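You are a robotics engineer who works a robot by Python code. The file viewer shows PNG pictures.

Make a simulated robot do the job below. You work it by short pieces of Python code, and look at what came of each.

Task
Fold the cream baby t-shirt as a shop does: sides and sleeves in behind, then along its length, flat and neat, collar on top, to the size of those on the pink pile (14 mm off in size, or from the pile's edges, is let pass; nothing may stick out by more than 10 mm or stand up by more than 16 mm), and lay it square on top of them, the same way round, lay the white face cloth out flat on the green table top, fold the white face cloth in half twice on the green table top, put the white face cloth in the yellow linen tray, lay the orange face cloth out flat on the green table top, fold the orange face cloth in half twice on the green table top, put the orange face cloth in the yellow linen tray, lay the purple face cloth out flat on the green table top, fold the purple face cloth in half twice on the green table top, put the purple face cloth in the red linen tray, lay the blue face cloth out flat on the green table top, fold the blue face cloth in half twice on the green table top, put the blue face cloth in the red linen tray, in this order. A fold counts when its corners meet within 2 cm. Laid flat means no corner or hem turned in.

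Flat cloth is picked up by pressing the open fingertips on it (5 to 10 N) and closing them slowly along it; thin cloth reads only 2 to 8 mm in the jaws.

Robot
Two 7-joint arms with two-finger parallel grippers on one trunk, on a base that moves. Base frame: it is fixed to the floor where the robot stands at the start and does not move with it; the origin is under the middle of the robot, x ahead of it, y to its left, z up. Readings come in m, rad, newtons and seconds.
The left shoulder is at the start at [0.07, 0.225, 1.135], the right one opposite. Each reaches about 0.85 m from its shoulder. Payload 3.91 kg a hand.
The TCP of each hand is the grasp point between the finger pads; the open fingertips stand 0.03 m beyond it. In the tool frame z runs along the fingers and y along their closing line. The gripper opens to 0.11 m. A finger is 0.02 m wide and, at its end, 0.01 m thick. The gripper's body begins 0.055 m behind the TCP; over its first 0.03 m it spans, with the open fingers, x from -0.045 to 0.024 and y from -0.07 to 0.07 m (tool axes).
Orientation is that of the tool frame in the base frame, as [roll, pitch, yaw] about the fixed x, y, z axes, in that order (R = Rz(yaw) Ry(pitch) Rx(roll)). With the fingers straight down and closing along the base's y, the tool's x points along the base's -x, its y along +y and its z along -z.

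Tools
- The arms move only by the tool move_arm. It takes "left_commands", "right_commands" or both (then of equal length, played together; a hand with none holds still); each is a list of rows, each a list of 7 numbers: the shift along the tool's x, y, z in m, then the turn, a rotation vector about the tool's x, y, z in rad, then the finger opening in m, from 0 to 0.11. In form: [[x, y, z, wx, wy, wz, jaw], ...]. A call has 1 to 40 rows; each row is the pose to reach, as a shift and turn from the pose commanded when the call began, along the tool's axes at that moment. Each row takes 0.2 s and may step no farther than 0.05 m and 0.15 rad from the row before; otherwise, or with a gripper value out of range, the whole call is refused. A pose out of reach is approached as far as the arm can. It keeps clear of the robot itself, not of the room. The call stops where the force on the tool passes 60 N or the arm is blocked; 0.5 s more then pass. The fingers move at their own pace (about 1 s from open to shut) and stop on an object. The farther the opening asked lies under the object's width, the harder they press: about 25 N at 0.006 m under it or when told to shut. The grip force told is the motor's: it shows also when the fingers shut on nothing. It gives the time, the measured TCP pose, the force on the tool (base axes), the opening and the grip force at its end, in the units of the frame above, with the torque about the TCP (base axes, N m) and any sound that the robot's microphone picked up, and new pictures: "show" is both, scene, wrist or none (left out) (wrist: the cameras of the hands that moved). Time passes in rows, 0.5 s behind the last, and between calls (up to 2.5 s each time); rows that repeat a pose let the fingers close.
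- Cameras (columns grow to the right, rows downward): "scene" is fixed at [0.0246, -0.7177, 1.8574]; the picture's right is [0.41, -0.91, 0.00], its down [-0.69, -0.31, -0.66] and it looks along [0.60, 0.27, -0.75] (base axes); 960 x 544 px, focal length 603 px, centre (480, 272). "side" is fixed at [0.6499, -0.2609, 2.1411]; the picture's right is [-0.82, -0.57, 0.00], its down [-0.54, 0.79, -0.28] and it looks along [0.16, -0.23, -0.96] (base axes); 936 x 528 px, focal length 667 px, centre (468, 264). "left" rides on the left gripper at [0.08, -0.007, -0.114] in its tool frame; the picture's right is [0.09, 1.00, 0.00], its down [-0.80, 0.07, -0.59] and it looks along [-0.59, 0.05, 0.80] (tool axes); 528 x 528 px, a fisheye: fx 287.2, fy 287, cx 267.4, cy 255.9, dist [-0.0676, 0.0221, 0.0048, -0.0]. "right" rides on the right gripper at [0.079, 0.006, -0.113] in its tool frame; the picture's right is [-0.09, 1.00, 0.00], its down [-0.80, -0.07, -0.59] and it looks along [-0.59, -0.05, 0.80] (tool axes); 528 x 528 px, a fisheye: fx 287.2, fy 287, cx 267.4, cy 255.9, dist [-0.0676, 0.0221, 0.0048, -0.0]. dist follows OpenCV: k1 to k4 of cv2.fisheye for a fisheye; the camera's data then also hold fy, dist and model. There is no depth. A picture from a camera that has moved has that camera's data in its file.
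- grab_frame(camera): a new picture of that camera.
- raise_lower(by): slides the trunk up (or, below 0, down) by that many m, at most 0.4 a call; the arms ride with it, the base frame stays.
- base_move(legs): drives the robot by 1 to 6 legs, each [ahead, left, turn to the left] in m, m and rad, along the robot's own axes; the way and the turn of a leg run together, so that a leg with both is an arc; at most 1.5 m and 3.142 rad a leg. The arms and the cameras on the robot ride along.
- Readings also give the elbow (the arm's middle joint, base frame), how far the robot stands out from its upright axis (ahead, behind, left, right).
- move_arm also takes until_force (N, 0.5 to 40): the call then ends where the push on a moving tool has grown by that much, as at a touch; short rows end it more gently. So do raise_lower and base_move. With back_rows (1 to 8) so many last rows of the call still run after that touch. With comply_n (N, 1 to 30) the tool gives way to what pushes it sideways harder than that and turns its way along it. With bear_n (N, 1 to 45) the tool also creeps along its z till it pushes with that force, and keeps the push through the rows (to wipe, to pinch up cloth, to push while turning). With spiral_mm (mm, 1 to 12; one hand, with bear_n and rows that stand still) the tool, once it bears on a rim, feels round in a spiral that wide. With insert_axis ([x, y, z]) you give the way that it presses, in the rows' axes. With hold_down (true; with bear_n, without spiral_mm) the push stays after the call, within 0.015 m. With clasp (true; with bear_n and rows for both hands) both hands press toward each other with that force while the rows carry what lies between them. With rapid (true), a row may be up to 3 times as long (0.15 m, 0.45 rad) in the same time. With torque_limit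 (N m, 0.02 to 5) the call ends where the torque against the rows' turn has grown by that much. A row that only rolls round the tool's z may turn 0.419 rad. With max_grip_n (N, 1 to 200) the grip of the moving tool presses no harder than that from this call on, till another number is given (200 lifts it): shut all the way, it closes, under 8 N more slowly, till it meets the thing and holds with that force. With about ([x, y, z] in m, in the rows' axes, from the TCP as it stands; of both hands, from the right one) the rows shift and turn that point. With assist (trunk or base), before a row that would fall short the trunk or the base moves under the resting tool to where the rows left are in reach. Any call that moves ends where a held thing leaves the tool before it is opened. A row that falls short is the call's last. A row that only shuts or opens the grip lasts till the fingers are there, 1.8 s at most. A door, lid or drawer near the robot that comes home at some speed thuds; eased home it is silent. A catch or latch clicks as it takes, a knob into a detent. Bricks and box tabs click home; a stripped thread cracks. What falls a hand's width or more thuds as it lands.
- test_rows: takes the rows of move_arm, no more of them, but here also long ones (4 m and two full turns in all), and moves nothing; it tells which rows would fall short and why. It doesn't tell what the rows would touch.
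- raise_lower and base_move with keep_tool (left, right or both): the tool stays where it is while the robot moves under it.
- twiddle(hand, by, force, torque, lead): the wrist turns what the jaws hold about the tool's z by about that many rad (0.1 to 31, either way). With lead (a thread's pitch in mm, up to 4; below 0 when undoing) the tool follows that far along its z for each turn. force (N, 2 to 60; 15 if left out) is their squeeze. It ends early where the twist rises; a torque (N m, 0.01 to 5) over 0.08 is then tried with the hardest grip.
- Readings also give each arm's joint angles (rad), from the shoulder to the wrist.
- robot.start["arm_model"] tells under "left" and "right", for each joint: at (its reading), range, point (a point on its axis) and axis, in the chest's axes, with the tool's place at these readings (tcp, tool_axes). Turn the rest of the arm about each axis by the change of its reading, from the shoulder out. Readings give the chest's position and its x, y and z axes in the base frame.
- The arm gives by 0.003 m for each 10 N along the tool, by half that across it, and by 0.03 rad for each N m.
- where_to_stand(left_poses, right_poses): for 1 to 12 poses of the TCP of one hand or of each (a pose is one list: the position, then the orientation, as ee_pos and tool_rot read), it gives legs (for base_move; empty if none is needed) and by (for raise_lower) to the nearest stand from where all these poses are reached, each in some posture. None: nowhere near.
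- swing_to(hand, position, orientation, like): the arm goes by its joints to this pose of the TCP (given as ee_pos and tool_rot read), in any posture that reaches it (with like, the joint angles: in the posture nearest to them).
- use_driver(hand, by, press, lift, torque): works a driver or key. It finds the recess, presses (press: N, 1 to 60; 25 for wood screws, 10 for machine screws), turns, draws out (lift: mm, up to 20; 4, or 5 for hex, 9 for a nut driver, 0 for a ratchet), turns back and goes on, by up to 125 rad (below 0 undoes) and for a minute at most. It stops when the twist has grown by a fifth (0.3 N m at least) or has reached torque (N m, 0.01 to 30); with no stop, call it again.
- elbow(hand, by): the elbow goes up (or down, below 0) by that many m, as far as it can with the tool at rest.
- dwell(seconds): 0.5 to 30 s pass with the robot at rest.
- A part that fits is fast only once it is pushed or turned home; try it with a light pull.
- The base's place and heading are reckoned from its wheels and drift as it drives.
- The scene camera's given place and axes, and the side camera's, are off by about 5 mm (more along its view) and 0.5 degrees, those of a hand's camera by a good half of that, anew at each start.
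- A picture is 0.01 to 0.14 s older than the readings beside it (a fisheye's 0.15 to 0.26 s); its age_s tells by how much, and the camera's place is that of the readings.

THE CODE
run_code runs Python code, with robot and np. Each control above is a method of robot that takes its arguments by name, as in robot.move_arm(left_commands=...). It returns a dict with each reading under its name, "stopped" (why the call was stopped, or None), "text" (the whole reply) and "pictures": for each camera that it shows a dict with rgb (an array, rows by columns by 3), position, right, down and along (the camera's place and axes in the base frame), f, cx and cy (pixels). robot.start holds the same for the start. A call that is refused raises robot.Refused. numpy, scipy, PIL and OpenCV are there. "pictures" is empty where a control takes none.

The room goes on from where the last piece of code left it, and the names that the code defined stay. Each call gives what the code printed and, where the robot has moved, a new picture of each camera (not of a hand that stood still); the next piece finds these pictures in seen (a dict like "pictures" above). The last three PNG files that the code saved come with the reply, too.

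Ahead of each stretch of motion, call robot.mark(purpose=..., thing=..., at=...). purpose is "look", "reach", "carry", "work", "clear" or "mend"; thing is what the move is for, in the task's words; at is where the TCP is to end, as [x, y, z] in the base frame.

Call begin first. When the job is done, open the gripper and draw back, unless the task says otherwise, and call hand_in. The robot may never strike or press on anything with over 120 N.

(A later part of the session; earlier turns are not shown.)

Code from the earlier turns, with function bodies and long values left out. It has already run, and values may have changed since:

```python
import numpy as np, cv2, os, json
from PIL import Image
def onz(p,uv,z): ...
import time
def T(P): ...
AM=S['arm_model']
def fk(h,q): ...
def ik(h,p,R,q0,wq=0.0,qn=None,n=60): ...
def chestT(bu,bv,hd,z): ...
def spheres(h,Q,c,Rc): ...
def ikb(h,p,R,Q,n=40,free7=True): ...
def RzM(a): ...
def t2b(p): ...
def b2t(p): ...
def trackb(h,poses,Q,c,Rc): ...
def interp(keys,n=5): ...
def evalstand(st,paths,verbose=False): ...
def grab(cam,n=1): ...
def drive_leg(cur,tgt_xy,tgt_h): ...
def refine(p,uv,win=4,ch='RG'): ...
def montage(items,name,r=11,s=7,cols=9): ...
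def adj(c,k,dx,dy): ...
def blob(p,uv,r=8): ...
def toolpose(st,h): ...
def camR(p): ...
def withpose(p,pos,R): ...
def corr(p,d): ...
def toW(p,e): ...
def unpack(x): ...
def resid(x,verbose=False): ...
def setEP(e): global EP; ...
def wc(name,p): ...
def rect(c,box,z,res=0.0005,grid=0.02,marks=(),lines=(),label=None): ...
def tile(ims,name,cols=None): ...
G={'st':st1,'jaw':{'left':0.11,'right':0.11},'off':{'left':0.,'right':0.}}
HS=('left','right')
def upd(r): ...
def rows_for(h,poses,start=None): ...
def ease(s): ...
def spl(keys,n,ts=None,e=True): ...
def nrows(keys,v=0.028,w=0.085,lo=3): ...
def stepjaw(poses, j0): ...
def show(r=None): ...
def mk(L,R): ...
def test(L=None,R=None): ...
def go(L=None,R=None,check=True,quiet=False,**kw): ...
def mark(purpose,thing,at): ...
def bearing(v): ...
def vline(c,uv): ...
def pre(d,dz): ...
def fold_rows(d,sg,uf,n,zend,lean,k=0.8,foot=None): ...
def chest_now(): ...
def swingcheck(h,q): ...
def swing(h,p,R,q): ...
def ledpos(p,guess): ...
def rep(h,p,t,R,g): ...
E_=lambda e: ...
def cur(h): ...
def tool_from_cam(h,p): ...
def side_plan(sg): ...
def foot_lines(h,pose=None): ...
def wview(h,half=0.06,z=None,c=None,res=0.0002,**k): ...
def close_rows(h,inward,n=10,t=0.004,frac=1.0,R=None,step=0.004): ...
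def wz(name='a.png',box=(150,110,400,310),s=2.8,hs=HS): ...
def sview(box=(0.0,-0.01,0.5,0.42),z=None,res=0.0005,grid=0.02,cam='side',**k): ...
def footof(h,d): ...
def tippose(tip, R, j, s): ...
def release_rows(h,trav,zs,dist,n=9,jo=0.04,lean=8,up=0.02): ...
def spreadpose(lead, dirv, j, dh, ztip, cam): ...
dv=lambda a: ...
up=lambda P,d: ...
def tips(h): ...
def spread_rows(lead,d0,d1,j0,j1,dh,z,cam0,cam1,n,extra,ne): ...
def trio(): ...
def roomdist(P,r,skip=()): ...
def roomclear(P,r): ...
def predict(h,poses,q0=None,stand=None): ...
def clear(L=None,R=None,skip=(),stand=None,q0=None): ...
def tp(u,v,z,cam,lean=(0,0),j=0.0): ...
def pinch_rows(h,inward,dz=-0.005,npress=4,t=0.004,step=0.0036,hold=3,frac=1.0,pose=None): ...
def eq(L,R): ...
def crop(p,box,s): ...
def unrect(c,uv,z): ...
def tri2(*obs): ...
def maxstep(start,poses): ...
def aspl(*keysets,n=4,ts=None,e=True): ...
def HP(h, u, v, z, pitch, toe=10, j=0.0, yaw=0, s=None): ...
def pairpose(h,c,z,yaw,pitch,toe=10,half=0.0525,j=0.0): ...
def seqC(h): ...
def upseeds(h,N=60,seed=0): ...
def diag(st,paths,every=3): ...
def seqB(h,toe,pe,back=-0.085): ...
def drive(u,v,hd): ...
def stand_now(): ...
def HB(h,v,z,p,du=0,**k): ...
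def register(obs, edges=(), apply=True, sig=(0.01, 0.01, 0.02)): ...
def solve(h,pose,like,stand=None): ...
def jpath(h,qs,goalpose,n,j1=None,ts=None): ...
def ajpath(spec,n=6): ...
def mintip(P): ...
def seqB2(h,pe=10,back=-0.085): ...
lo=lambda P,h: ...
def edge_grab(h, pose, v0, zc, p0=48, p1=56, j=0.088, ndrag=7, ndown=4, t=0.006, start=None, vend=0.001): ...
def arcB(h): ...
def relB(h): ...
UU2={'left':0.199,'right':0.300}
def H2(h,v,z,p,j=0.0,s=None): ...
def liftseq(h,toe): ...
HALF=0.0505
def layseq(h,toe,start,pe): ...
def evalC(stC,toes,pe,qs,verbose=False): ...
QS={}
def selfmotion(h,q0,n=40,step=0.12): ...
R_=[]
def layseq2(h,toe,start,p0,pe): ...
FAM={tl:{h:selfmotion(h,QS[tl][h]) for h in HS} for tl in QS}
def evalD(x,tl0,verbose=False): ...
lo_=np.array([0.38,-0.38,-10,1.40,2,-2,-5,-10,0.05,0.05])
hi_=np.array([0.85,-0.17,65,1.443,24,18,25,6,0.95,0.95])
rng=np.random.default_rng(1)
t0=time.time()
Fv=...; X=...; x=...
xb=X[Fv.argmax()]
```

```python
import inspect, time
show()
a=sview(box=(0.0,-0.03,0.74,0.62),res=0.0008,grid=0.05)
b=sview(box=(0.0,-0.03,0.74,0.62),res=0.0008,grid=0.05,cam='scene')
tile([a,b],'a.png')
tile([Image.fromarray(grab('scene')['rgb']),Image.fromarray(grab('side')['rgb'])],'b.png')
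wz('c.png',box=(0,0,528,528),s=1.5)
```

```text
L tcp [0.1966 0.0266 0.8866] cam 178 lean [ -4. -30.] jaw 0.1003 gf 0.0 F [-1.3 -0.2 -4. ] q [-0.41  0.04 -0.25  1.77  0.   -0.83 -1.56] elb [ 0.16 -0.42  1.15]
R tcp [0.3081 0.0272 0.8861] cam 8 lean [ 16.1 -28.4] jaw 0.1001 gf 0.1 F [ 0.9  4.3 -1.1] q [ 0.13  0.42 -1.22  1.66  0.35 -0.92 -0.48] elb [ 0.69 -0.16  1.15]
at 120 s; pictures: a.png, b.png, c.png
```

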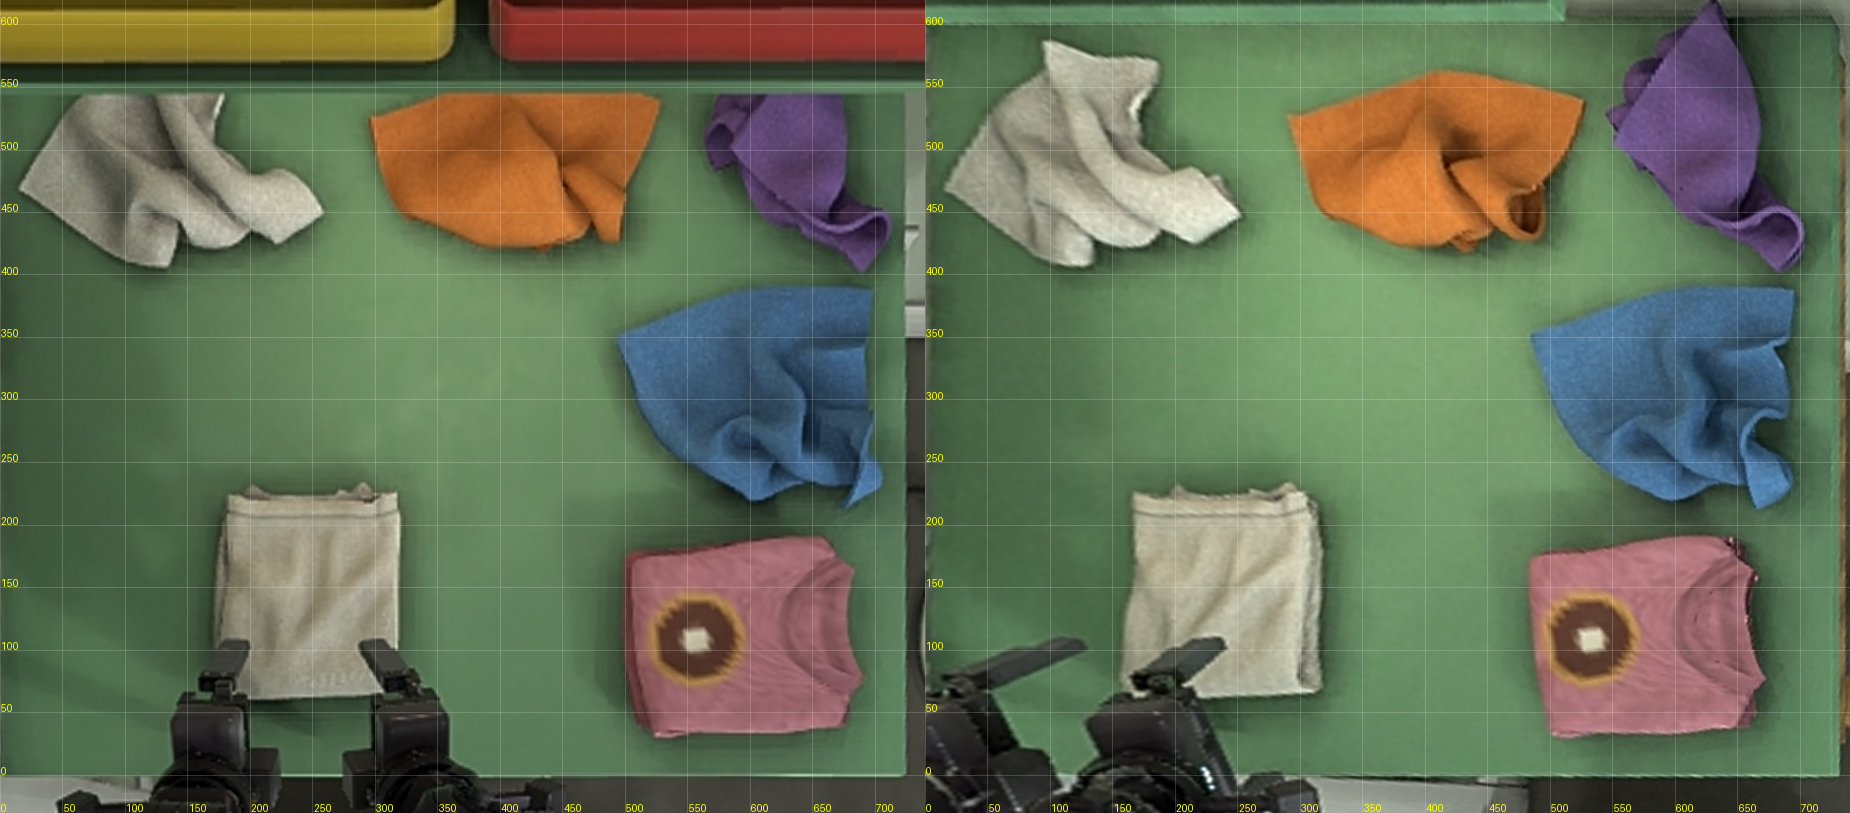

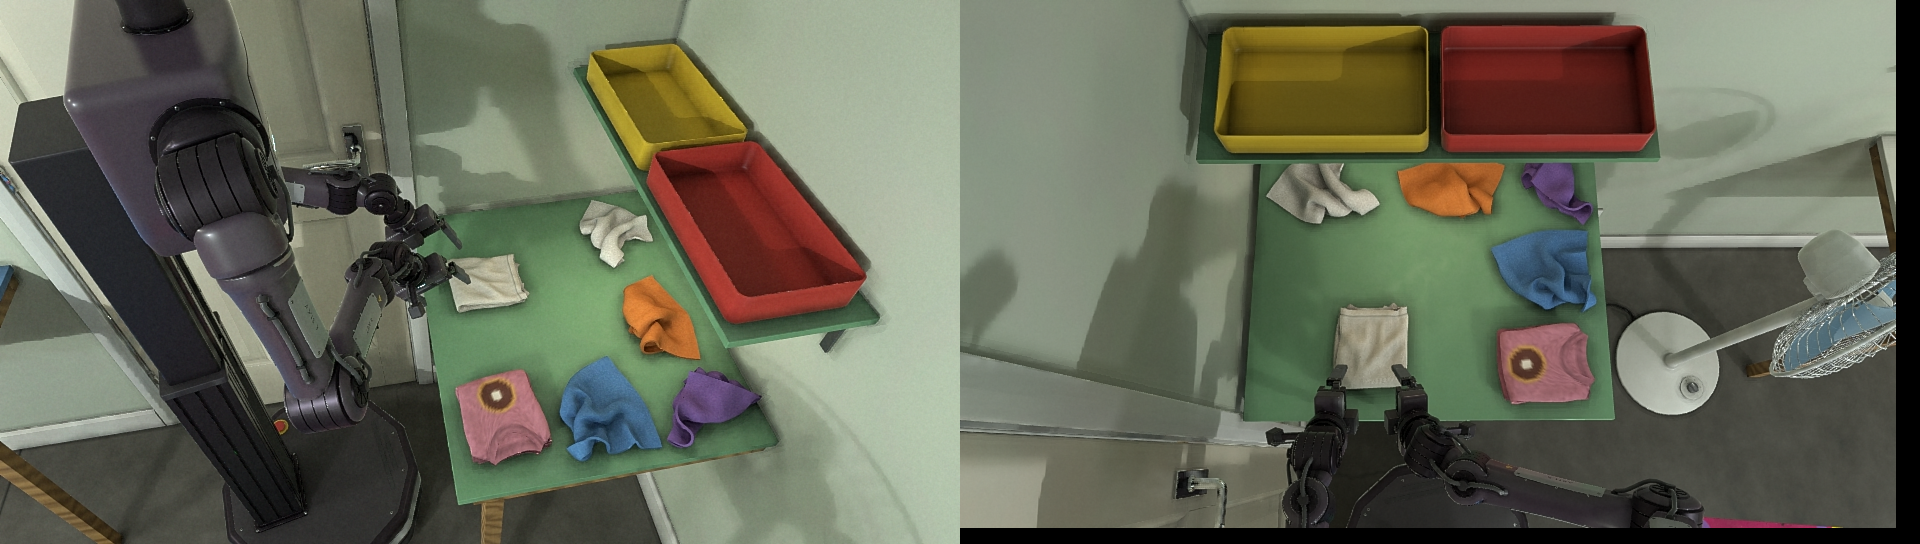

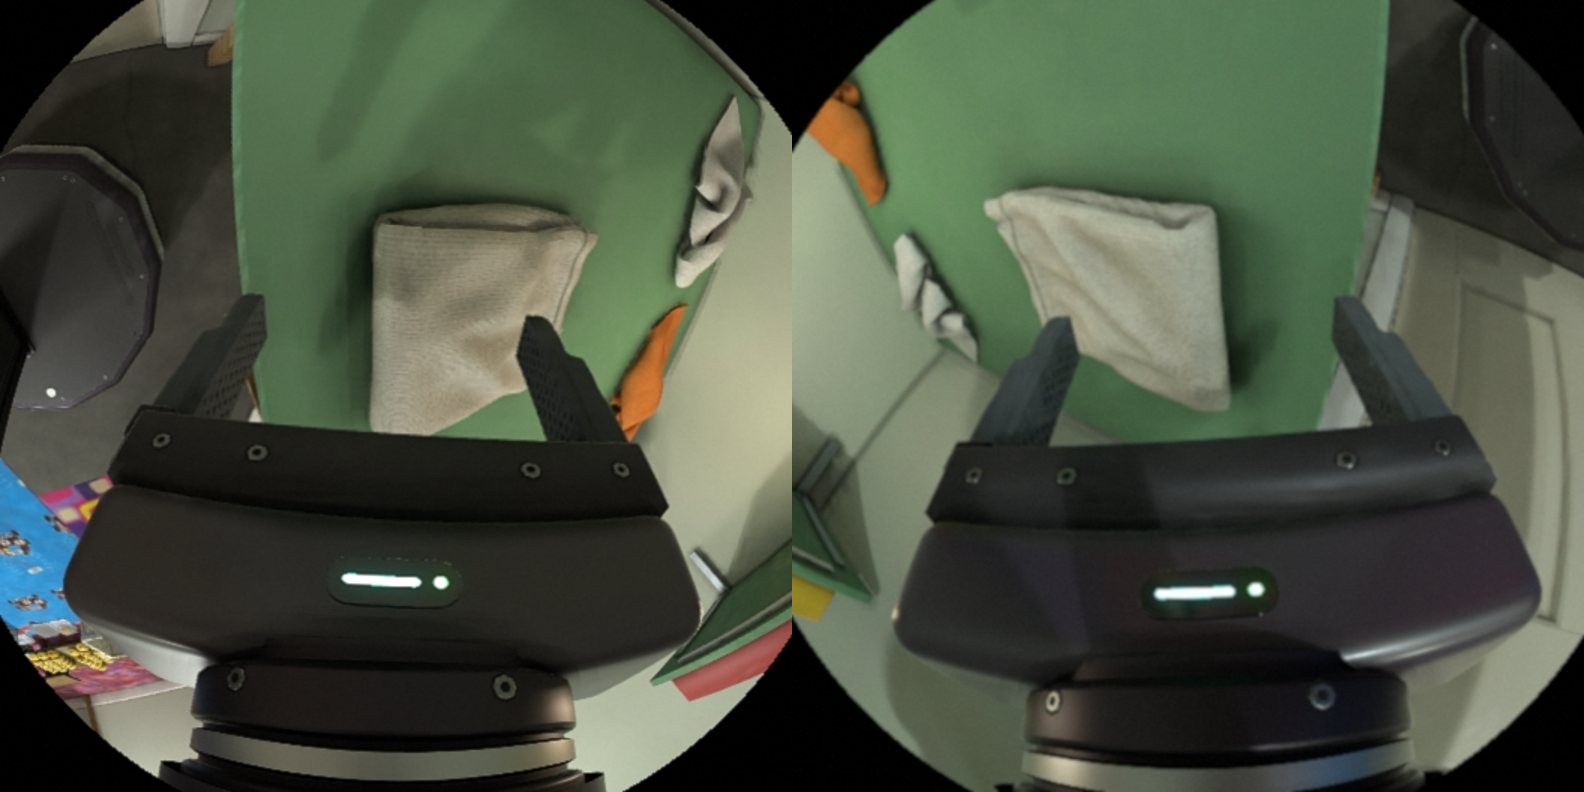

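```python
sd=wc('side',grab('side'));wl=wc('left',grab('left',2))
for px in[(745,519),(930,520),(745,527)]:print('side floor',np.round(onz(sd,px,0),2),'at .3',np.round(onz(sd,px,0.3),2))
for px in[(53,319),(74,319),(30,330),(0,308),(50,375),(40,410)]:print('left floor',px,np.round(onz(wl,px,0),2),'at .75',np.round(onz(wl,px,0.75),2))
tile([crop(wl,(0,250,130,480),4),crop(sd,(600,440,936,528),3)],'a.png')
print(FAM.keys(),HALF,QS.keys())
for k in FAM:
    for h in HS:print(k,h,len(FAM[k][h]),np.round(FAM[k][h][0],2),np.round(FAM[k][h][-1],2))
```

```text
side floor [ 1.2  -0.25  0.  ] at .3 [ 1.08 -0.23  0.3 ]
side floor [ 1.75 -0.26  0.  ] at .3 [ 1.56 -0.23  0.3 ]
side floor [ 1.19 -0.28  0.  ] at .3 [ 1.08 -0.25  0.3 ]
left floor (53, 319) [ 1.09 -0.56  0.  ] at .75 [ 0.34 -0.15  0.75]
left floor (74, 319) [ 1.13 -0.45  0.  ] at .75 [ 0.35 -0.13  0.75]
left floor (30, 330) [ 1.12 -0.73  0.  ] at .75 [ 0.35 -0.19  0.75]
left floor (0, 308) [ 0.93 -0.8   0.  ] at .75 [ 0.3  -0.21  0.75]
left floor (50, 375) [ 1.55 -0.85  0.  ] at .75 [ 0.45 -0.22  0.75]
left floor (40, 410) [ 1.96 -1.22  0.  ] at .75 [ 0.55 -0.31  0.75]
dict_keys([4, 10, 15]) 0.0505 dict_keys([4, 10, 15])
4 left 49 [ 1.77  0.47 -2.49  2.01 -0.42 -0.63  1.04] [-0.29 -0.33 -0.23  2.    0.56 -1.15 -2.35]
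4 right 50 [ 1.85 -0.07 -2.53  1.95 -0.55 -0.66  1.97] [-0.34 -0.31 -0.53  1.93  0.78 -0.94 -1.98]
10 left 47 [ 1.76  0.58 -2.52  2.01 -0.25 -0.54  0.86] [-0.3  -0.37 -0.05  2.02  0.06 -1.24 -2.04]
10 right 57 [ 1.72 -0.03 -2.34  1.86 -0.9  -0.61  2.01] [-0.25 -0.37 -0.61  1.83  1.11 -0.84 -2.16]
15 left 42 [ 1.71  0.69 -2.48  2.   -0.17 -0.45  0.7 ] [-0.23 -0.36  0.17  1.98 -0.65 -1.26 -1.5 ]
15 right 34 [ 0.38  0.18 -1.31  1.72  1.43 -1.43 -1.51] [ 0.59  0.26 -1.09  1.72 -1.41 -1.44  1.1 ]
at 120 s; pictures: none, as the robot has not moved
```

```python
import os
sc=wc('scene',grab('scene'))
tile([crop(wl,(0,250,130,480),4),crop(sd,(600,440,936,528),3),crop(sc,(0,180,160,544),2.5)],'d.png')
for px in[(2,265),(14,262),(2,290),(118,541),(2,366),(2,410)]:print('scene',px,np.round(onz(sc,px,0),2),np.round(onz(sc,px,0.3),2),np.round(onz(sc,px,0.75),2))
for px in[(53,319),(30,330),(0,275),(50,375)]:print('left',px,[np.round(onz(wl,px,z),2) for z in(0.1,0.2,0.3)])
print(os.getcwd(),os.listdir('.'))
```

```text
scene (2, 265) [-0.88 -1.65  0.  ] [-0.55 -1.39  0.3 ] [-0.07 -1.    0.75]
scene (14, 262) [-0.89 -1.61  0.  ] [-0.56 -1.35  0.3 ] [-0.07 -0.97  0.75]
scene (2, 290) [-0.73 -1.61  0.  ] [-0.43 -1.35  0.3 ] [ 0.02 -0.97  0.75]
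scene (118, 541) [ 0.36 -0.96  0.  ] [ 0.48 -0.81  0.3 ] [ 0.67 -0.59  0.75]
scene (2, 366) [-0.35 -1.49 -0.  ] [-0.11 -1.26  0.3 ] [ 0.24 -0.9   0.75]
scene (2, 410) [-0.16 -1.43  0.  ] [ 0.04 -1.21  0.3 ] [ 0.36 -0.87  0.75]
left (53, 319) [array([ 0.99, -0.51,  0.1 ]), array([ 0.89, -0.45,  0.2 ]), array([ 0.79, -0.4 ,  0.3 ])]
left (30, 330) [array([ 1.02, -0.65,  0.1 ]), array([ 0.92, -0.58,  0.2 ]), array([ 0.81, -0.51,  0.3 ])]
left (0, 275) [array([ 0.69, -0.62,  0.1 ]), array([ 0.63, -0.55,  0.2 ]), array([ 0.56, -0.49,  0.3 ])]
left (50, 375) [array([ 1.4 , -0.76,  0.1 ]), array([ 1.25, -0.68,  0.2 ]), array([ 1.11, -0.6 ,  0.3 ])]
/workdir/runs/start0 ['now.json', '.link', '.new', 'a.png', '.mark', 'c.png', '.shown', 'd.png', 'printed.txt', 'pics', 'b.png']
at 120 s; pictures: none, as the robot has not moved
```

View /workdir/runs/start0/d.png

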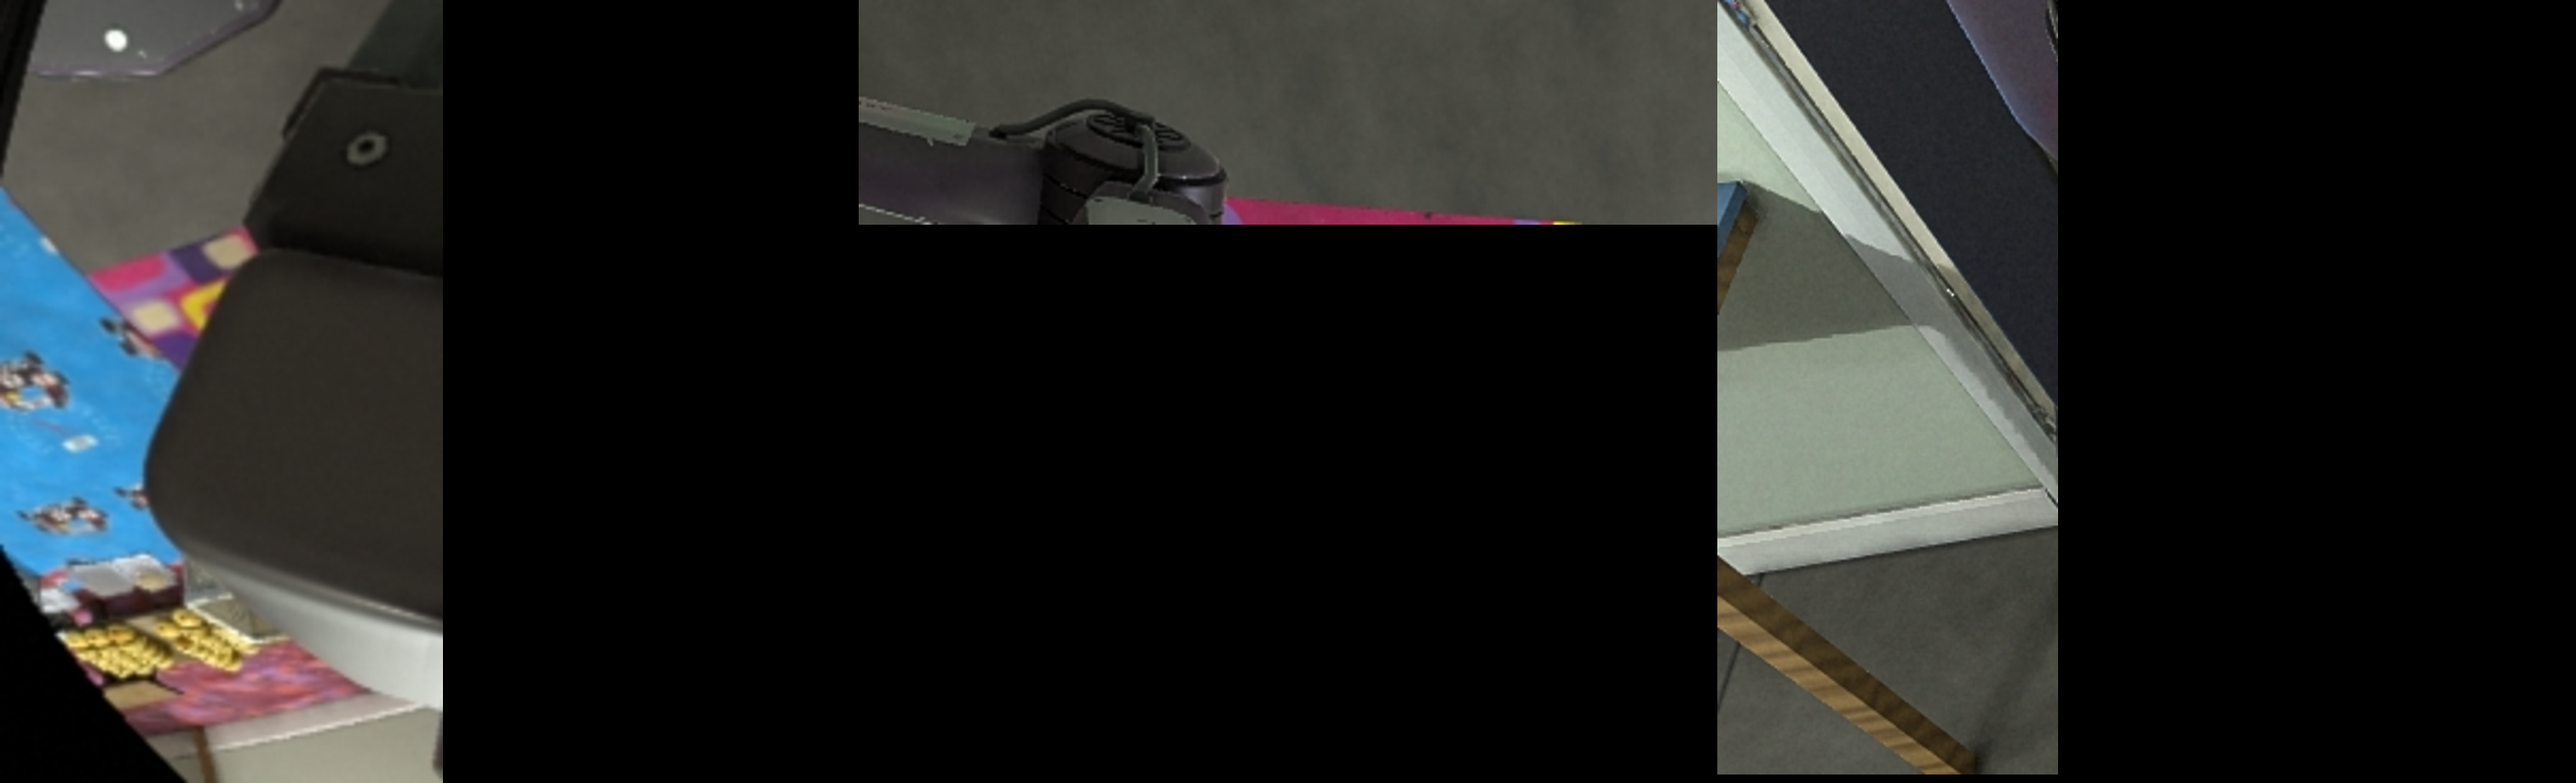

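```python
from scipy.optimize import differential_evolution
t0=time.time()
print(np.round(FAM[10]['right'][::4],2));print(np.round(FAM[10]['left'][::4],2))
def fi(h,tl0,q):return np.linalg.norm(FAM[tl0][h]-q,axis=1).argmin()/(len(FAM[tl0][h])-1)
fr=fi('right',10,[1.39,0.24,-1.98,1.83,-1.11,-0.85,1.69]);fl=fi('left',10,[-0.09,0.32,-0.25,1.98,-0.81,-1.05,-0.59]);print(fl,fr)
for x in[(0.70,-0.30,36,1.42,15,8,-5,1,fl,fr),(0.73,-0.28,40,1.42,12,8,-5,1,fl,fr),(0.73,-0.28,40,1.429,10,8,-5,1,fl,fr),(0.73,-0.28,40,1.429,10,8,-10,-10,fl,fr)]:
    print(x,evalD(x,10))
print(evalD((0.73,-0.28,40,1.429,12,8,-5,1,fl,fr),10,True),time.time()-t0)
print({h:(np.round(AM[h]['lo'],2),np.round(AM[h]['hi'],2)) for h in HS})
```

```text
[[ 1.72 -0.03 -2.34  1.86 -0.9  -0.61  2.01]
 [ 1.51  0.16 -2.11  1.84 -1.05 -0.77  1.8 ]
 [ 1.27  0.3  -1.85  1.82 -1.16 -0.93  1.59]
 [ 1.01  0.38 -1.57  1.81 -1.21 -1.1   1.36]
 [ 0.77  0.41 -1.32  1.82 -1.16 -1.24  1.08]
 [ 0.59  0.43 -1.16  1.85 -0.95 -1.33  0.74]
 [ 0.47  0.44 -1.1   1.89 -0.65 -1.37  0.39]
 [ 0.4   0.45 -1.1   1.91 -0.32 -1.39  0.06]
 [ 0.35  0.44 -1.13  1.92  0.03 -1.39 -0.26]
 [ 0.31  0.41 -1.15  1.91  0.38 -1.39 -0.59]
 [ 0.27  0.34 -1.16  1.88  0.71 -1.37 -0.92]
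 [ 0.2   0.24 -1.12  1.84  1.01 -1.32 -1.27]
 [ 0.08  0.09 -0.99  1.81  1.19 -1.21 -1.62]
 [-0.09 -0.12 -0.8   1.81  1.2  -1.03 -1.92]
 [-0.25 -0.37 -0.61  1.83  1.11 -0.84 -2.16]]
[[ 1.76  0.58 -2.52  2.01 -0.25 -0.54  0.86]
 [ 1.54  0.77 -2.23  2.01 -0.39 -0.58  0.66]
 [ 1.27  0.88 -1.9   2.   -0.5  -0.63  0.5 ]
 [ 0.98  0.92 -1.57  1.99 -0.59 -0.68  0.36]
 [ 0.69  0.9  -1.23  1.99 -0.67 -0.74  0.21]
 [ 0.41  0.82 -0.9   1.98 -0.74 -0.8   0.05]
 [ 0.16  0.66 -0.6   1.98 -0.8  -0.89 -0.16]
 [-0.02  0.44 -0.35  1.97 -0.83 -1.   -0.43]
 [-0.14  0.2  -0.17  1.98 -0.77 -1.1  -0.76]
 [-0.22 -0.01 -0.08  1.99 -0.6  -1.18 -1.13]
 [-0.27 -0.17 -0.05  2.01 -0.36 -1.22 -1.5 ]
 [-0.3  -0.31 -0.05  2.02 -0.08 -1.24 -1.86]]
0.6521739130434783 0.10714285714285714
(0.7, -0.3, 36, 1.42, 15, 8, -5, 1, np.float64(0.6521739130434783), np.float64(0.10714285714285714)) 0.039036203359572974
(0.73, -0.28, 40, 1.42, 12, 8, -5, 1, np.float64(0.6521739130434783), np.float64(0.10714285714285714)) 0.03898891186715597
(0.73, -0.28, 40, 1.429, 10, 8, -5, 1, np.float64(0.6521739130434783), np.float64(0.10714285714285714)) 0.03751674417759027
(0.73, -0.28, 40, 1.429, 10, 8, -10, -10, np.float64(0.6521739130434783), np.float64(0.10714285714285714)) 0.03750318143789508
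start [ 0.3605 -0.0019  1.0255] [0.4575 0.0508 1.0256] scores 0.0537212988239854 0.041880618371173295 0.028988911864952734 0.01132096331752025
[-0.09  0.32 -0.25  1.98 -0.81 -1.05 -0.59] [ 0.45 -0.44  1.14] [ 1.39  0.24 -1.98  1.83 -1.11 -0.85  1.69] [0.71 0.17 1.37]
[-0.07  0.24 -0.55  2.   -0.45 -1.33 -0.38] [ 0.47 -0.42  1.13] [ 1.54  0.52 -2.11  1.98 -0.86 -0.57  1.15] [0.79 0.21 1.41]
[ 0.04  0.15 -0.85  1.92 -0.16 -1.51 -0.07] [ 0.47 -0.37  1.13] [ 1.66  0.7  -2.22  1.99 -0.82 -0.25  0.69] [0.84 0.21 1.44]
[ 0.1  -0.03 -1.03  1.76  0.04 -1.6   0.23] [ 0.51 -0.33  1.13] [ 1.75  0.77 -2.31  1.91 -0.92  0.02  0.27] [0.86 0.21 1.46]
[ 0.07 -0.08 -1.02  1.64  0.11 -1.53  0.32] [ 0.52 -0.32  1.13] [ 1.66  0.64 -2.34  1.71 -0.9   0.13  0.08] [0.83 0.21 1.44]
[ 0.05 -0.01 -0.89  1.51  0.05 -1.35  0.23] [ 0.51 -0.34  1.13] [ 1.45  0.4  -2.32  1.38 -0.77  0.17  0.08] [0.76 0.19 1.38]
[ 0.05  0.03 -0.79  1.44 -0.   -1.26  0.19] [ 0.5  -0.35  1.13] [ 1.34  0.23 -2.31  1.13 -0.74  0.24  0.07] [0.72 0.17 1.35]
0.038988911864952736 0.32869577407836914
{'left': (array([-1.15, -0.4 , -2.57,  0.03, -1.47, -2.01, -3.  ]), array([2.97, 2.57, 2.57, 2.51, 1.47, 2.01, 3.  ])), 'right': (array([-1.15, -0.4 , -2.57,  0.03, -1.47, -2.01, -3.  ]), array([2.97, 2.57, 2.57, 2.51, 1.47, 2.01, 3.  ]))}
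at 120 s; pictures: none, as the robot has not moved
```

```python
t0=time.time()
res={}
for p0,pe in[(-10,-15),(-15,-25),(-20,-35)]:
    f=lambda y:-evalD((y[0],y[1],y[2],1.429,y[3],y[4],p0,pe,y[5],y[6]),10)
    r=differential_evolution(f,[(0.45,0.76),(-0.36,-0.24),(10,48),(4,18),(4,18),(0.5,0.9),(0,0.3)],maxiter=8,popsize=6,seed=1,polish=False,tol=0)
    res[p0,pe]=r;print(p0,pe,np.round(r.x,3),-r.fun,time.time()-t0)
```

```text
-10 -15 [ 0.716 -0.279 43.594 16.919 11.121  0.561  0.14 ] 0.04668887220327908 22.81953191757202
-15 -25 [ 0.578 -0.248 40.612 16.173 13.128  0.533  0.126] 0.041012642119278436 43.65207386016846
-20 -35 [ 0.541 -0.246 38.058 16.563  8.546  0.543  0.131] 0.03071453402708877 61.538870334625244
at 120 s; pictures: none, as the robot has not moved
```

```python
t0=time.time()
print({k:{h:np.round(QS[k][h],2) for h in HS} for k in QS})
fl0=fi('left',10,QS[10]['left']);print(fl0)
for p0,pe in[(-10,-15),(-15,-25)]:
    f=lambda y:-evalD((y[0],y[1],y[2],1.429,y[3],y[4],p0,pe,fl0,y[5]),10)
    r=differential_evolution(f,[(0.40,0.76),(-0.36,-0.22),(10,55),(4,18),(4,18),(0,0.3)],maxiter=10,popsize=6,seed=1,polish=False,tol=0)
    print(p0,pe,np.round(r.x,3),-r.fun,time.time()-t0)
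    y=r.x;evalD((y[0],y[1],y[2],1.429,y[3],y[4],p0,pe,fl0,y[5]),10,True)
```

```text
{4: {'left': array([-0.26,  0.01, -0.29,  2.02,  0.08, -1.21, -1.6 ]), 'right': array([ 0.1 ,  0.4 , -0.92,  1.96,  0.2 , -1.21, -0.63])}, 10: {'left': array([-0.25, -0.09, -0.06,  2.  , -0.49, -1.2 , -1.31]), 'right': array([ 0.27,  0.34, -1.16,  1.88,  0.71, -1.37, -0.92])}, 15: {'left': array([-0.18, -0.13,  0.09,  1.95, -0.92, -1.17, -1.04]), 'right': array([ 0.43,  0.29, -1.35,  1.79,  1.05, -1.49, -1.08])}}
0.8260869565217391
-10 -15 [ 0.596 -0.253 27.95  17.178  8.277  0.158] 0.035996516367502056 29.71564531326294
start [0.2926 0.0961 1.0255] [0.3985 0.1274 1.0256] scores 0.04001419315870438 0.04020640936253975 0.025996516367502054 -0.00013129865702526944
[-0.25 -0.09 -0.06  2.   -0.49 -1.2  -1.31] [ 0.42 -0.33  1.13] [ 1.2   0.33 -1.78  1.81 -1.18 -0.98  1.53] [0.7  0.18 1.32]
[-0.19  0.18 -0.66  2.04  0.22 -1.3  -0.94] [ 0.35 -0.36  1.13] [ 1.34  0.63 -1.88  2.   -1.01 -0.65  1.  ] [0.79 0.2  1.37]
[ 0.08  0.17 -1.17  1.93  0.68 -1.44 -0.49] [ 0.32 -0.29  1.13] [ 1.44  0.81 -1.95  2.02 -1.05 -0.34  0.53] [0.84 0.2  1.4 ]
[ 0.15 -0.06 -1.4   1.72  0.94 -1.49 -0.11] [ 0.37 -0.24  1.13] [ 1.53  0.89 -2.03  1.97 -1.19 -0.12  0.08] [0.86 0.19 1.41]
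[-0.09 -0.14 -1.24  1.64  0.89 -1.3  -0.06] [ 0.43 -0.29  1.13] [ 1.46  0.72 -2.08  1.79 -1.23 -0.07 -0.09] [0.81 0.2  1.4 ]
[-0.36 -0.14 -0.79  1.66  0.45 -1.08 -0.13] [ 0.45 -0.35  1.15] [ 1.29  0.38 -2.07  1.4  -1.19 -0.04 -0.09] [0.72 0.19 1.34]
[-0.42 -0.17 -0.53  1.65  0.19 -1.03 -0.14] [ 0.47 -0.36  1.15] [ 1.2   0.15 -2.08  1.09 -1.19  0.02 -0.13] [0.66 0.17 1.31]
-15 -25 [ 0.541 -0.222 24.774 17.507 10.202  0.106] 0.03279363079413118 48.622394323349
start [0.2573 0.143  1.0255] [0.3647 0.1684 1.0256] scores 0.03413524982030828 0.03279363079413118 0.025495974810656352 -0.005820150596307916
[-0.25 -0.09 -0.06  2.   -0.49 -1.2  -1.31] [ 0.36 -0.29  1.13] [ 1.39  0.24 -1.98  1.83 -1.11 -0.85  1.69] [0.64 0.22 1.37]
[-0.21  0.18 -0.68  2.06  0.23 -1.3  -0.92] [ 0.29 -0.32  1.13] [ 1.55  0.54 -2.12  2.03 -0.9  -0.54  1.13] [0.73 0.23 1.42]
[ 0.05  0.17 -1.21  1.95  0.72 -1.41 -0.45] [ 0.27 -0.25  1.13] [ 1.68  0.72 -2.25  2.08 -0.92 -0.24  0.63] [0.78 0.22 1.44]
[ 0.08 -0.08 -1.44  1.73  0.99 -1.42 -0.07] [ 0.34 -0.21  1.13] [ 1.75  0.78 -2.36  2.04 -1.06 -0.04  0.16] [0.8  0.22 1.46]
[-0.24 -0.15 -1.23  1.67  0.83 -1.16  0.01] [ 0.39 -0.29  1.14] [ 1.64  0.58 -2.38  1.87 -1.11  0.03  0.03] [0.74 0.23 1.44]
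[-0.52 -0.14 -0.72  1.71  0.22 -0.98  0.04] [ 0.41 -0.35  1.16] [ 1.41  0.21 -2.36  1.46 -1.11  0.13  0.09] [0.64 0.21 1.37]
[-0.56 -0.18 -0.44  1.69 -0.12 -0.94  0.07] [ 0.42 -0.36  1.17] [ 1.28 -0.02 -2.37  1.14 -1.16  0.23  0.05] [0.58 0.18 1.33]
at 120 s; pictures: none, as the robot has not moved
```

```python
qR0=np.array(G['st']['right_joint angles']);FR=selfmotion('right',qR0)
c_,Rc_=chest_now();P,r=spheres('right',FR,c_,Rc_)
for i in range(0,len(FR),3):
    Q,PP,rr,e=predict('right',liftseq('right',10),FR[i]);m=AM['right']
    print(i,np.round(FR[i],2),'elb',np.round(P[i,5],2),'| mar %.2f room %.3f err %.3f'%(np.minimum(Q-m['lo'],m['hi']-Q).min(),roomclear(PP,rr).min(),e),np.round(Q[-1],2))
for toe in(10,13,15,17):
    Q,PP,rr,e=predict('left',liftseq('left',toe));m=AM['left']
    print(toe,'mar %.2f room %.3f err %.3f'%(np.minimum(Q-m['lo'],m['hi']-Q).min(),roomclear(PP,rr).min(),e),np.round(Q[-1],2),np.round(Q[9],2))
```

```text
0 [ 1.34 -0.03 -2.54  1.65 -0.41 -0.86  1.65] elb [0.51 0.05 1.35] | mar 0.00 room 0.224 err 0.000 [ 0.42  0.48 -1.1   1.92 -0.44 -1.34  0.19]
3 [ 1.24  0.13 -2.4   1.65 -0.36 -0.91  1.39] elb [0.56 0.05 1.32] | mar 0.00 room 0.224 err 0.000 [ 0.42  0.48 -1.1   1.92 -0.44 -1.34  0.19]
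6 [ 1.12  0.26 -2.26  1.66 -0.27 -0.95  1.12] elb [0.6  0.04 1.29] | mar 0.00 room 0.224 err 0.000 [ 0.42  0.48 -1.1   1.92 -0.44 -1.34  0.19]
9 [ 0.99  0.36 -2.11  1.66 -0.18 -0.98  0.86] elb [0.63 0.02 1.26] | mar 0.00 room 0.224 err 0.000 [ 0.42  0.48 -1.1   1.92 -0.44 -1.34  0.19]
12 [ 0.84  0.44 -1.96  1.67 -0.07 -0.99  0.6 ] elb [ 0.66 -0.01  1.24] | mar 0.00 room 0.224 err 0.000 [ 0.42  0.48 -1.1   1.92 -0.44 -1.34  0.19]
15 [ 0.68  0.48 -1.8   1.67  0.04 -0.99  0.35] elb [ 0.68 -0.04  1.21] | mar 0.06 room 0.222 err 0.000 [ 0.37  0.47 -1.09  1.93 -0.24 -1.35 -0.01]
18 [ 0.52  0.5  -1.63  1.66  0.15 -0.98  0.1 ] elb [ 0.69 -0.07  1.19] | mar 0.20 room 0.228 err 0.000 [ 0.31  0.45 -1.1   1.93  0.08 -1.35 -0.33]
21 [ 0.35  0.49 -1.46  1.66  0.24 -0.96 -0.15] elb [ 0.69 -0.11  1.17] | mar 0.31 room 0.237 err 0.000 [ 0.27  0.42 -1.1   1.93  0.29 -1.35 -0.54]
24 [ 0.18  0.44 -1.28  1.66  0.32 -0.93 -0.39] elb [ 0.69 -0.15  1.16] | mar 0.30 room 0.237 err 0.000 [ 0.23  0.38 -1.1   1.91  0.5  -1.33 -0.77]
27 [ 0.02  0.37 -1.1   1.65  0.39 -0.89 -0.64] elb [ 0.68 -0.19  1.14] | mar 0.35 room 0.237 err 0.000 [ 0.17  0.31 -1.07  1.89  0.75 -1.3  -1.06]
30 [-0.13  0.26 -0.92  1.65  0.42 -0.83 -0.88] elb [ 0.66 -0.24  1.14] | mar 0.33 room 0.237 err 0.000 [ 0.09  0.19 -1.    1.86  0.98 -1.24 -1.39]
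33 [-0.26  0.12 -0.75  1.65  0.44 -0.77 -1.12] elb [ 0.62 -0.28  1.14] | mar 0.28 room 0.237 err 0.000 [-0.04  0.02 -0.86  1.85  1.09 -1.12 -1.7 ]
36 [-0.37 -0.05 -0.59  1.65  0.43 -0.71 -1.36] elb [ 0.58 -0.32  1.14] | mar 0.21 room 0.237 err 0.000 [-0.17 -0.18 -0.71  1.85  1.09 -0.99 -1.95]
39 [-0.46 -0.24 -0.43  1.65  0.39 -0.65 -1.6 ] elb [ 0.54 -0.35  1.16] | mar 0.10 room 0.237 err 0.000 [-0.24 -0.3  -0.63  1.85  1.06 -0.91 -2.08]
10 mar 0.31 room 0.040 err 0.000 [-0.25 -0.09 -0.06  2.   -0.49 -1.2  -1.31] [-0.56  0.07 -0.12  1.49 -0.22 -0.   -1.61]
13 mar 0.28 room 0.039 err 0.000 [-0.21 -0.12  0.04  1.97 -0.75 -1.19 -1.15] [-0.54  0.06 -0.06  1.48 -0.33 -0.01 -1.62]
15 mar 0.27 room 0.031 err 0.000 [-0.18 -0.13  0.09  1.95 -0.92 -1.17 -1.04] [-0.53  0.05 -0.02  1.46 -0.4  -0.01 -1.63]
17 mar 0.29 room 0.021 err 0.000 [-0.15 -0.11  0.13  1.92 -1.05 -1.13 -0.93] [-0.52  0.05  0.01  1.45 -0.47 -0.02 -1.64]
at 120 s; pictures: none, as the robot has not moved
```

```python
def chain0(h,toe,hang):
    u=UU2[h];H=lambda v,z,p,**k:HP(h,u,v,z,p,toe,**k)
    c,z,yaw,pitch=hang
    K=[cur(h),H(0.083,0.808,31,j=0.106,s='up'),H(0.001,0.808,54,j=0.106,s='up'),H(-0.005,0.808,54),H(0.035,0.895,46),H(0.10,0.99,38),pairpose(h,c,z,yaw,pitch,toe,HALF)]
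    return predict(h,[(p,R,0.) for p,R in interp([(p,R) for p,R,j in K],3)])
c_,Rc_=chest_now()
for hang in[((0.25,0.11),1.03,0,40),((0.33,0.11),1.03,20,35),((0.36,0.11),1.03,35,30),((0.40,0.11),1.03,50,25)]:
    ql=chain0('left',13,hang)[0][-1];Q,_,_,e=chain0('right',10,hang);F=selfmotion('right',Q[-1]);i0=np.linalg.norm(F-Q[-1],axis=1).argmin()
    P,r=spheres('right',F,c_,Rc_);Pl,rl=spheres('left',ql[None],c_,Rc_)
    print(hang,'left',np.round(ql,2),'i0',i0)
    for i in range(i0,-1,-4):print('   ',np.round(F[i],2),np.round(P[i,5],3),'%.3f'%(np.linalg.norm(P[i][:,None]-Pl[0][None],axis=-1)-r[:,None]-rl[None]).min())
```

```text
((0.25, 0.11), 1.03, 0, 40) left [-0.26 -0.08  0.    2.05 -0.67 -1.07 -1.19] i0 40
    [ 0.43  0.43 -1.37  1.94  0.9  -1.33 -0.92] [ 0.671 -0.087  1.176] 0.055
    [ 0.51  0.5  -1.41  1.97  0.59 -1.37 -0.58] [ 0.687 -0.068  1.194] 0.055
    [ 0.57  0.54 -1.4   1.98  0.25 -1.38 -0.24] [ 0.696 -0.056  1.206] 0.055
    [ 0.62  0.55 -1.37  1.99 -0.1  -1.38  0.08] [ 0.698 -0.045  1.216] 0.055
    [ 0.68  0.54 -1.36  1.98 -0.44 -1.37  0.41] [ 0.692 -0.032  1.225] 0.055
    [ 0.76  0.51 -1.38  1.95 -0.77 -1.35  0.75] [ 0.679 -0.015  1.237] 0.055
    [ 0.9   0.46 -1.47  1.92 -1.04 -1.3   1.09] [0.66  0.01  1.259] 0.055
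    [ 1.1   0.39 -1.66  1.9  -1.19 -1.19  1.42] [0.634 0.04  1.301] 0.055
    [ 1.35  0.28 -1.91  1.9  -1.19 -1.04  1.69] [0.599 0.065 1.359] 0.055
    [ 1.58  0.12 -2.16  1.91 -1.1  -0.88  1.92] [0.55  0.07  1.424] 0.055
    [ 1.8  -0.1  -2.37  1.93 -0.96 -0.72  2.14] [0.49  0.051 1.483] 0.055
((0.33, 0.11), 1.03, 20, 35) left [ 0.05  0.31 -0.96  2.02  0.76 -1.24 -1.26] i0 35
    [-0.25  0.12 -0.19  2.11 -0.51 -1.17 -1.  ] [ 0.633 -0.273  1.135] 0.055
    [-0.15  0.32 -0.28  2.1  -0.68 -1.11 -0.63] [ 0.683 -0.231  1.144] 0.055
    [ 0.01  0.55 -0.45  2.09 -0.75 -1.03 -0.3 ] [ 0.733 -0.177  1.17 ] 0.055
    [ 0.22  0.74 -0.7   2.09 -0.75 -0.95 -0.03] [ 0.767 -0.123  1.21 ] 0.055
    [ 0.49  0.87 -1.01  2.09 -0.7  -0.88  0.18] [ 0.783 -0.078  1.254] 0.055
    [ 0.79  0.93 -1.33  2.1  -0.65 -0.82  0.34] [ 0.786 -0.042  1.296] 0.055
    [ 1.09  0.93 -1.67  2.1  -0.58 -0.78  0.49] [ 0.779 -0.012  1.338] 0.055
    [ 1.39  0.86 -1.99  2.11 -0.5  -0.73  0.64] [0.761 0.015 1.384] 0.055
    [ 1.65  0.72 -2.3   2.11 -0.4  -0.69  0.81] [0.728 0.04  1.437] 0.055
((0.36, 0.11), 1.03, 35, 30) left [ 0.59  0.26 -1.56  1.84  1.38 -1.6  -1.04] i0 0
    [ 0.01 -0.39  0.4   1.92 -1.47 -1.43 -1.01] [ 0.481 -0.226  1.149] 0.053
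((0.4, 0.11), 1.03, 50, 25) left [ 0.81  0.06 -1.76  1.66  1.41 -1.9  -0.63] i0 0
    [ 0.18 -0.4   0.57  1.73 -1.47 -1.58 -1.36] [ 0.473 -0.183  1.157] 0.027
at 120 s; pictures: none, as the robot has not moved
```

```python
HANG=((0.25,0.11),1.03,0,40)
QL={t:chain0('left',t,HANG)[0][-1] for t in(11,13,15)}
FRS={t:selfmotion('right',chain0('right',t,HANG)[0][-1]) for t in(8,10,12)}
AX=94.7
def layseq3(h,toe,start,mid,p0,pe,toe0=None):
    P=lambda c,z,p,y=AX:pairpose(h,c,z,y,p,toe,HALF)
    C=np.array([0.668,0.1165]);d=dv(AX-90)
    K=[start,P(mid[:2],1.02,mid[3],mid[2]),P(C-d*0.012,0.995,p0)]
    K2=[K[-1],P(C-d*0.07,0.955,p0*.6+pe*.4),P(C-d*0.12,0.90,p0*.2+pe*.8),P(C-d*0.136,0.853,pe),P(C-d*0.17,0.865,pe)]
    return [(p,R,0.) for p,R in interp([(k[0],k[1]) for k in K],5)[:-1]+interp([(k[0],k[1]) for k in K2],1)]
def evalE(stC,tl,tr,ez,mid,p0,pe,verbose=False):
    c_,Rc_=chestT(*stC);o={}
    F=FRS[tr];ze=spheres('right',F,c_,Rc_)[0][:,5,2];qs={'left':QL[tl],'right':F[np.abs(ze-ez).argmin()]}
    for h,toe in(('left',tl),('right',tr)):
        q=qs[h];p,R,_,_=fk(h,q);start=(Rc_@p+c_,Rc_@R)
        Q,P,r,e=predict(h,layseq3(h,toe,start,mid,p0,pe),q,stC);m=AM[h]
        o[h]=(min(np.minimum(Q-m['lo'],m['hi']-Q).min()*.15,roomclear(P,r).min())-10*max(0,e-.002),Q,P,r,start[0])
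    a,b=o['left'],o['right'];DD=(np.linalg.norm(a[2][:,:,None]-b[2][:,None],axis=-1)-a[3][:,None]-b[3][None]);D=DD.min()
    leg=np.hypot(stC[0]-0.70,stC[1]-0.06)-0.33
    if verbose:
        print('start',a[4],b[4],'scores',a[0],b[0],D,np.unravel_index(DD.argmin(),DD.shape),leg)
        for k in range(0,len(a[1]),1):print(np.round(a[1][k],2),np.round(a[2][k,5],2),np.round(b[1][k],2),np.round(b[2][k,5],2),'%.3f'%DD[k].min())
    return min(a[0],b[0],D,leg+0.04)
t0=time.time()
for tl,tr,p0,pe in[(15,12,-12,-25),(15,10,-10,-15)]:
    f=lambda y:-evalE((y[0],y[1],y[2],1.429),tl,tr,y[3],y[4:8],p0,pe)
    r=differential_evolution(f,[(0.40,0.72),(-0.34,-0.22),(10,45),(1.3,1.45),(0.40,0.62),(0.06,0.2),(40,80),(0,30)],maxiter=10,popsize=5,seed=1,polish=False,tol=0)
    print(tl,tr,p0,pe,np.round(r.x,3),-r.fun,time.time()-t0)
    y=r.x;evalE((y[0],y[1],y[2],1.429),tl,tr,y[3],y[4:8],p0,pe,True)
```

```text
15 12 -12 -25 [ 0.536 -0.224 23.81   1.339  0.425  0.126 48.233 11.964] 0.03524874547465157 20.938225269317627
start [0.2555 0.1525 1.0526] [0.3679 0.1768 1.0529] scores 0.03925755156033156 0.03524874547465157 0.0542408157437295 (np.int64(7), np.int64(19), np.int64(21)) -0.0021326609815840447
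[-0.23 -0.08  0.05  2.03 -0.81 -1.05 -1.1 ] [ 0.34 -0.29  1.13] [ 1.28  0.37 -1.85  1.93 -1.07 -1.09  1.5 ] [0.69 0.21 1.34] 0.063
[-0.31 -0.04 -0.11  2.11 -0.54 -1.15 -1.08] [ 0.34 -0.32  1.14] [ 1.39  0.48 -1.94  2.01 -0.91 -0.92  1.32] [0.72 0.22 1.37] 0.060
[-0.32  0.08 -0.31  2.15 -0.25 -1.24 -1.  ] [ 0.32 -0.33  1.14] [ 1.45  0.58 -1.99  2.06 -0.83 -0.74  1.15] [0.75 0.22 1.39] 0.058
[-0.27  0.21 -0.52  2.17 -0.02 -1.35 -0.86] [ 0.28 -0.33  1.14] [ 1.5   0.66 -2.01  2.08 -0.8  -0.56  0.99] [0.77 0.22 1.4 ] 0.058
[-0.18  0.28 -0.7   2.18  0.13 -1.46 -0.68] [ 0.25 -0.32  1.14] [ 1.53  0.73 -2.03  2.08 -0.81 -0.39  0.86] [0.79 0.22 1.41] 0.060
[-0.1   0.3  -0.83  2.16  0.23 -1.57 -0.51] [ 0.24 -0.3   1.14] [ 1.56  0.77 -2.04  2.06 -0.84 -0.21  0.73] [0.8  0.21 1.42] 0.063
[ 0.01  0.28 -1.04  2.1   0.31 -1.59 -0.23] [ 0.23 -0.27  1.14] [ 1.6   0.81 -2.09  2.05 -0.9  -0.11  0.56] [0.81 0.21 1.43] 0.057
[ 0.09  0.21 -1.2   2.02  0.39 -1.6   0.01] [ 0.25 -0.24  1.13] [ 1.64  0.82 -2.14  2.03 -0.97 -0.04  0.38] [0.82 0.21 1.44] 0.054
[ 0.14  0.11 -1.32  1.92  0.48 -1.59  0.21] [ 0.27 -0.22  1.13] [ 1.67  0.83 -2.2   2.01 -1.04  0.01  0.21] [0.82 0.21 1.44] 0.054
[ 0.15 -0.01 -1.41  1.79  0.56 -1.55  0.39] [ 0.3  -0.2   1.13] [ 1.7   0.82 -2.26  2.   -1.11  0.04  0.04] [0.82 0.21 1.45] 0.057
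[ 0.12 -0.14 -1.48  1.65  0.64 -1.5   0.54] [ 0.34 -0.19  1.14] [ 1.71  0.81 -2.32  1.98 -1.17  0.03 -0.12] [0.82 0.21 1.45] 0.063
[-0.16  0.01 -1.17  1.78  0.49 -1.29  0.35] [ 0.33 -0.28  1.13] [ 1.57  0.49 -2.28  1.76 -1.17  0.09  0.02] [0.72 0.23 1.42] 0.063
[-0.45 -0.05 -0.73  1.77  0.09 -1.09  0.23] [ 0.38 -0.35  1.15] [ 1.4   0.2  -2.29  1.41 -1.19  0.16  0.04] [0.64 0.21 1.37] 0.063
[-0.48 -0.13 -0.53  1.65 -0.11 -0.97  0.21] [ 0.4  -0.35  1.16] [ 1.25  0.04 -2.33  1.13 -1.19  0.21 -0.02] [0.6  0.18 1.32] 0.063
[-0.52 -0.14 -0.42  1.73 -0.23 -1.03  0.21] [ 0.4  -0.35  1.16] [ 1.26 -0.05 -2.32  1.05 -1.23  0.27 -0.01] [0.57 0.17 1.33] 0.063
15 10 -10 -15 [ 0.599 -0.26  25.913  1.367  0.47   0.075 46.619  4.405] 0.04171579723735377 42.73882293701172
start [0.3049 0.1064 1.0526] [0.4153 0.1345 1.053 ] scores 0.04694771632566211 0.04171579723735377 0.049713834674007536 (np.int64(7), np.int64(19), np.int64(21)) 0.005120716424359684
[-0.23 -0.08  0.05  2.03 -0.81 -1.05 -1.1 ] [ 0.41 -0.33  1.13] [ 1.35  0.28 -1.91  1.9  -1.19 -1.04  1.69] [0.71 0.18 1.36] 0.059
[-0.29 -0.09 -0.05  2.1  -0.67 -1.19 -1.03] [ 0.42 -0.35  1.14] [ 1.42  0.4  -1.95  1.98 -1.05 -0.87  1.49] [0.74 0.19 1.38] 0.056
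[-0.32 -0.05 -0.18  2.14 -0.51 -1.31 -0.95] [ 0.42 -0.36  1.14] [ 1.47  0.5  -1.97  2.03 -0.97 -0.69  1.31] [0.77 0.2  1.4 ] 0.055
[-0.32 -0.02 -0.29  2.16 -0.39 -1.43 -0.82] [ 0.41 -0.36  1.14] [ 1.5   0.58 -1.97  2.04 -0.95 -0.5   1.17] [0.79 0.2  1.41] 0.055
[-0.32 -0.01 -0.38  2.16 -0.3  -1.55 -0.69] [ 0.41 -0.36  1.14] [ 1.52  0.63 -1.97  2.03 -0.97 -0.32  1.03] [0.81 0.2  1.41] 0.056
[-0.31 -0.02 -0.46  2.16 -0.24 -1.65 -0.57] [ 0.41 -0.36  1.14] [ 1.54  0.66 -1.98  2.   -1.   -0.14  0.91] [0.81 0.19 1.42] 0.059
[-0.24  0.06 -0.64  2.11 -0.15 -1.62 -0.27] [ 0.38 -0.35  1.13] [ 1.57  0.69 -2.02  1.97 -1.03 -0.06  0.7 ] [0.82 0.19 1.42] 0.053
[-0.14  0.1  -0.83  2.04 -0.05 -1.6   0.01] [ 0.37 -0.33  1.13] [ 1.6   0.71 -2.07  1.94 -1.06  0.    0.49] [0.83 0.19 1.43] 0.050
[-0.04  0.08 -1.    1.95  0.05 -1.57  0.25] [ 0.36 -0.3   1.13] [ 1.63  0.72 -2.12  1.91 -1.1   0.05  0.29] [0.83 0.19 1.44] 0.050
[ 0.05  0.02 -1.14  1.85  0.16 -1.55  0.47] [ 0.37 -0.27  1.13] [ 1.66  0.72 -2.18  1.88 -1.13  0.07  0.09] [0.83 0.19 1.44] 0.053
[ 0.11 -0.06 -1.26  1.72  0.27 -1.52  0.66] [ 0.38 -0.25  1.13] [ 1.68  0.71 -2.24  1.85 -1.16  0.08 -0.1 ] [0.83 0.19 1.44] 0.059
[-0.06  0.04 -1.05  1.79  0.19 -1.39  0.52] [ 0.37 -0.3   1.13] [ 1.55  0.46 -2.21  1.63 -1.14  0.11 -0.03] [0.76 0.2  1.41] 0.059
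[-0.23  0.04 -0.78  1.74  0.03 -1.22  0.38] [ 0.39 -0.35  1.13] [ 1.4   0.21 -2.22  1.32 -1.12  0.16 -0.04] [0.69 0.18 1.37] 0.059
[-0.26  0.   -0.66  1.61 -0.05 -1.08  0.34] [ 0.4  -0.35  1.13] [ 1.27  0.08 -2.27  1.07 -1.08  0.2  -0.09] [0.65 0.16 1.33] 0.059
[-0.3   0.01 -0.54  1.69 -0.16 -1.13  0.32] [ 0.4  -0.36  1.14] [ 1.28 -0.02 -2.26  0.98 -1.12  0.26 -0.09] [0.63 0.14 1.33] 0.059
at 120 s; pictures: none, as the robot has not moved
```

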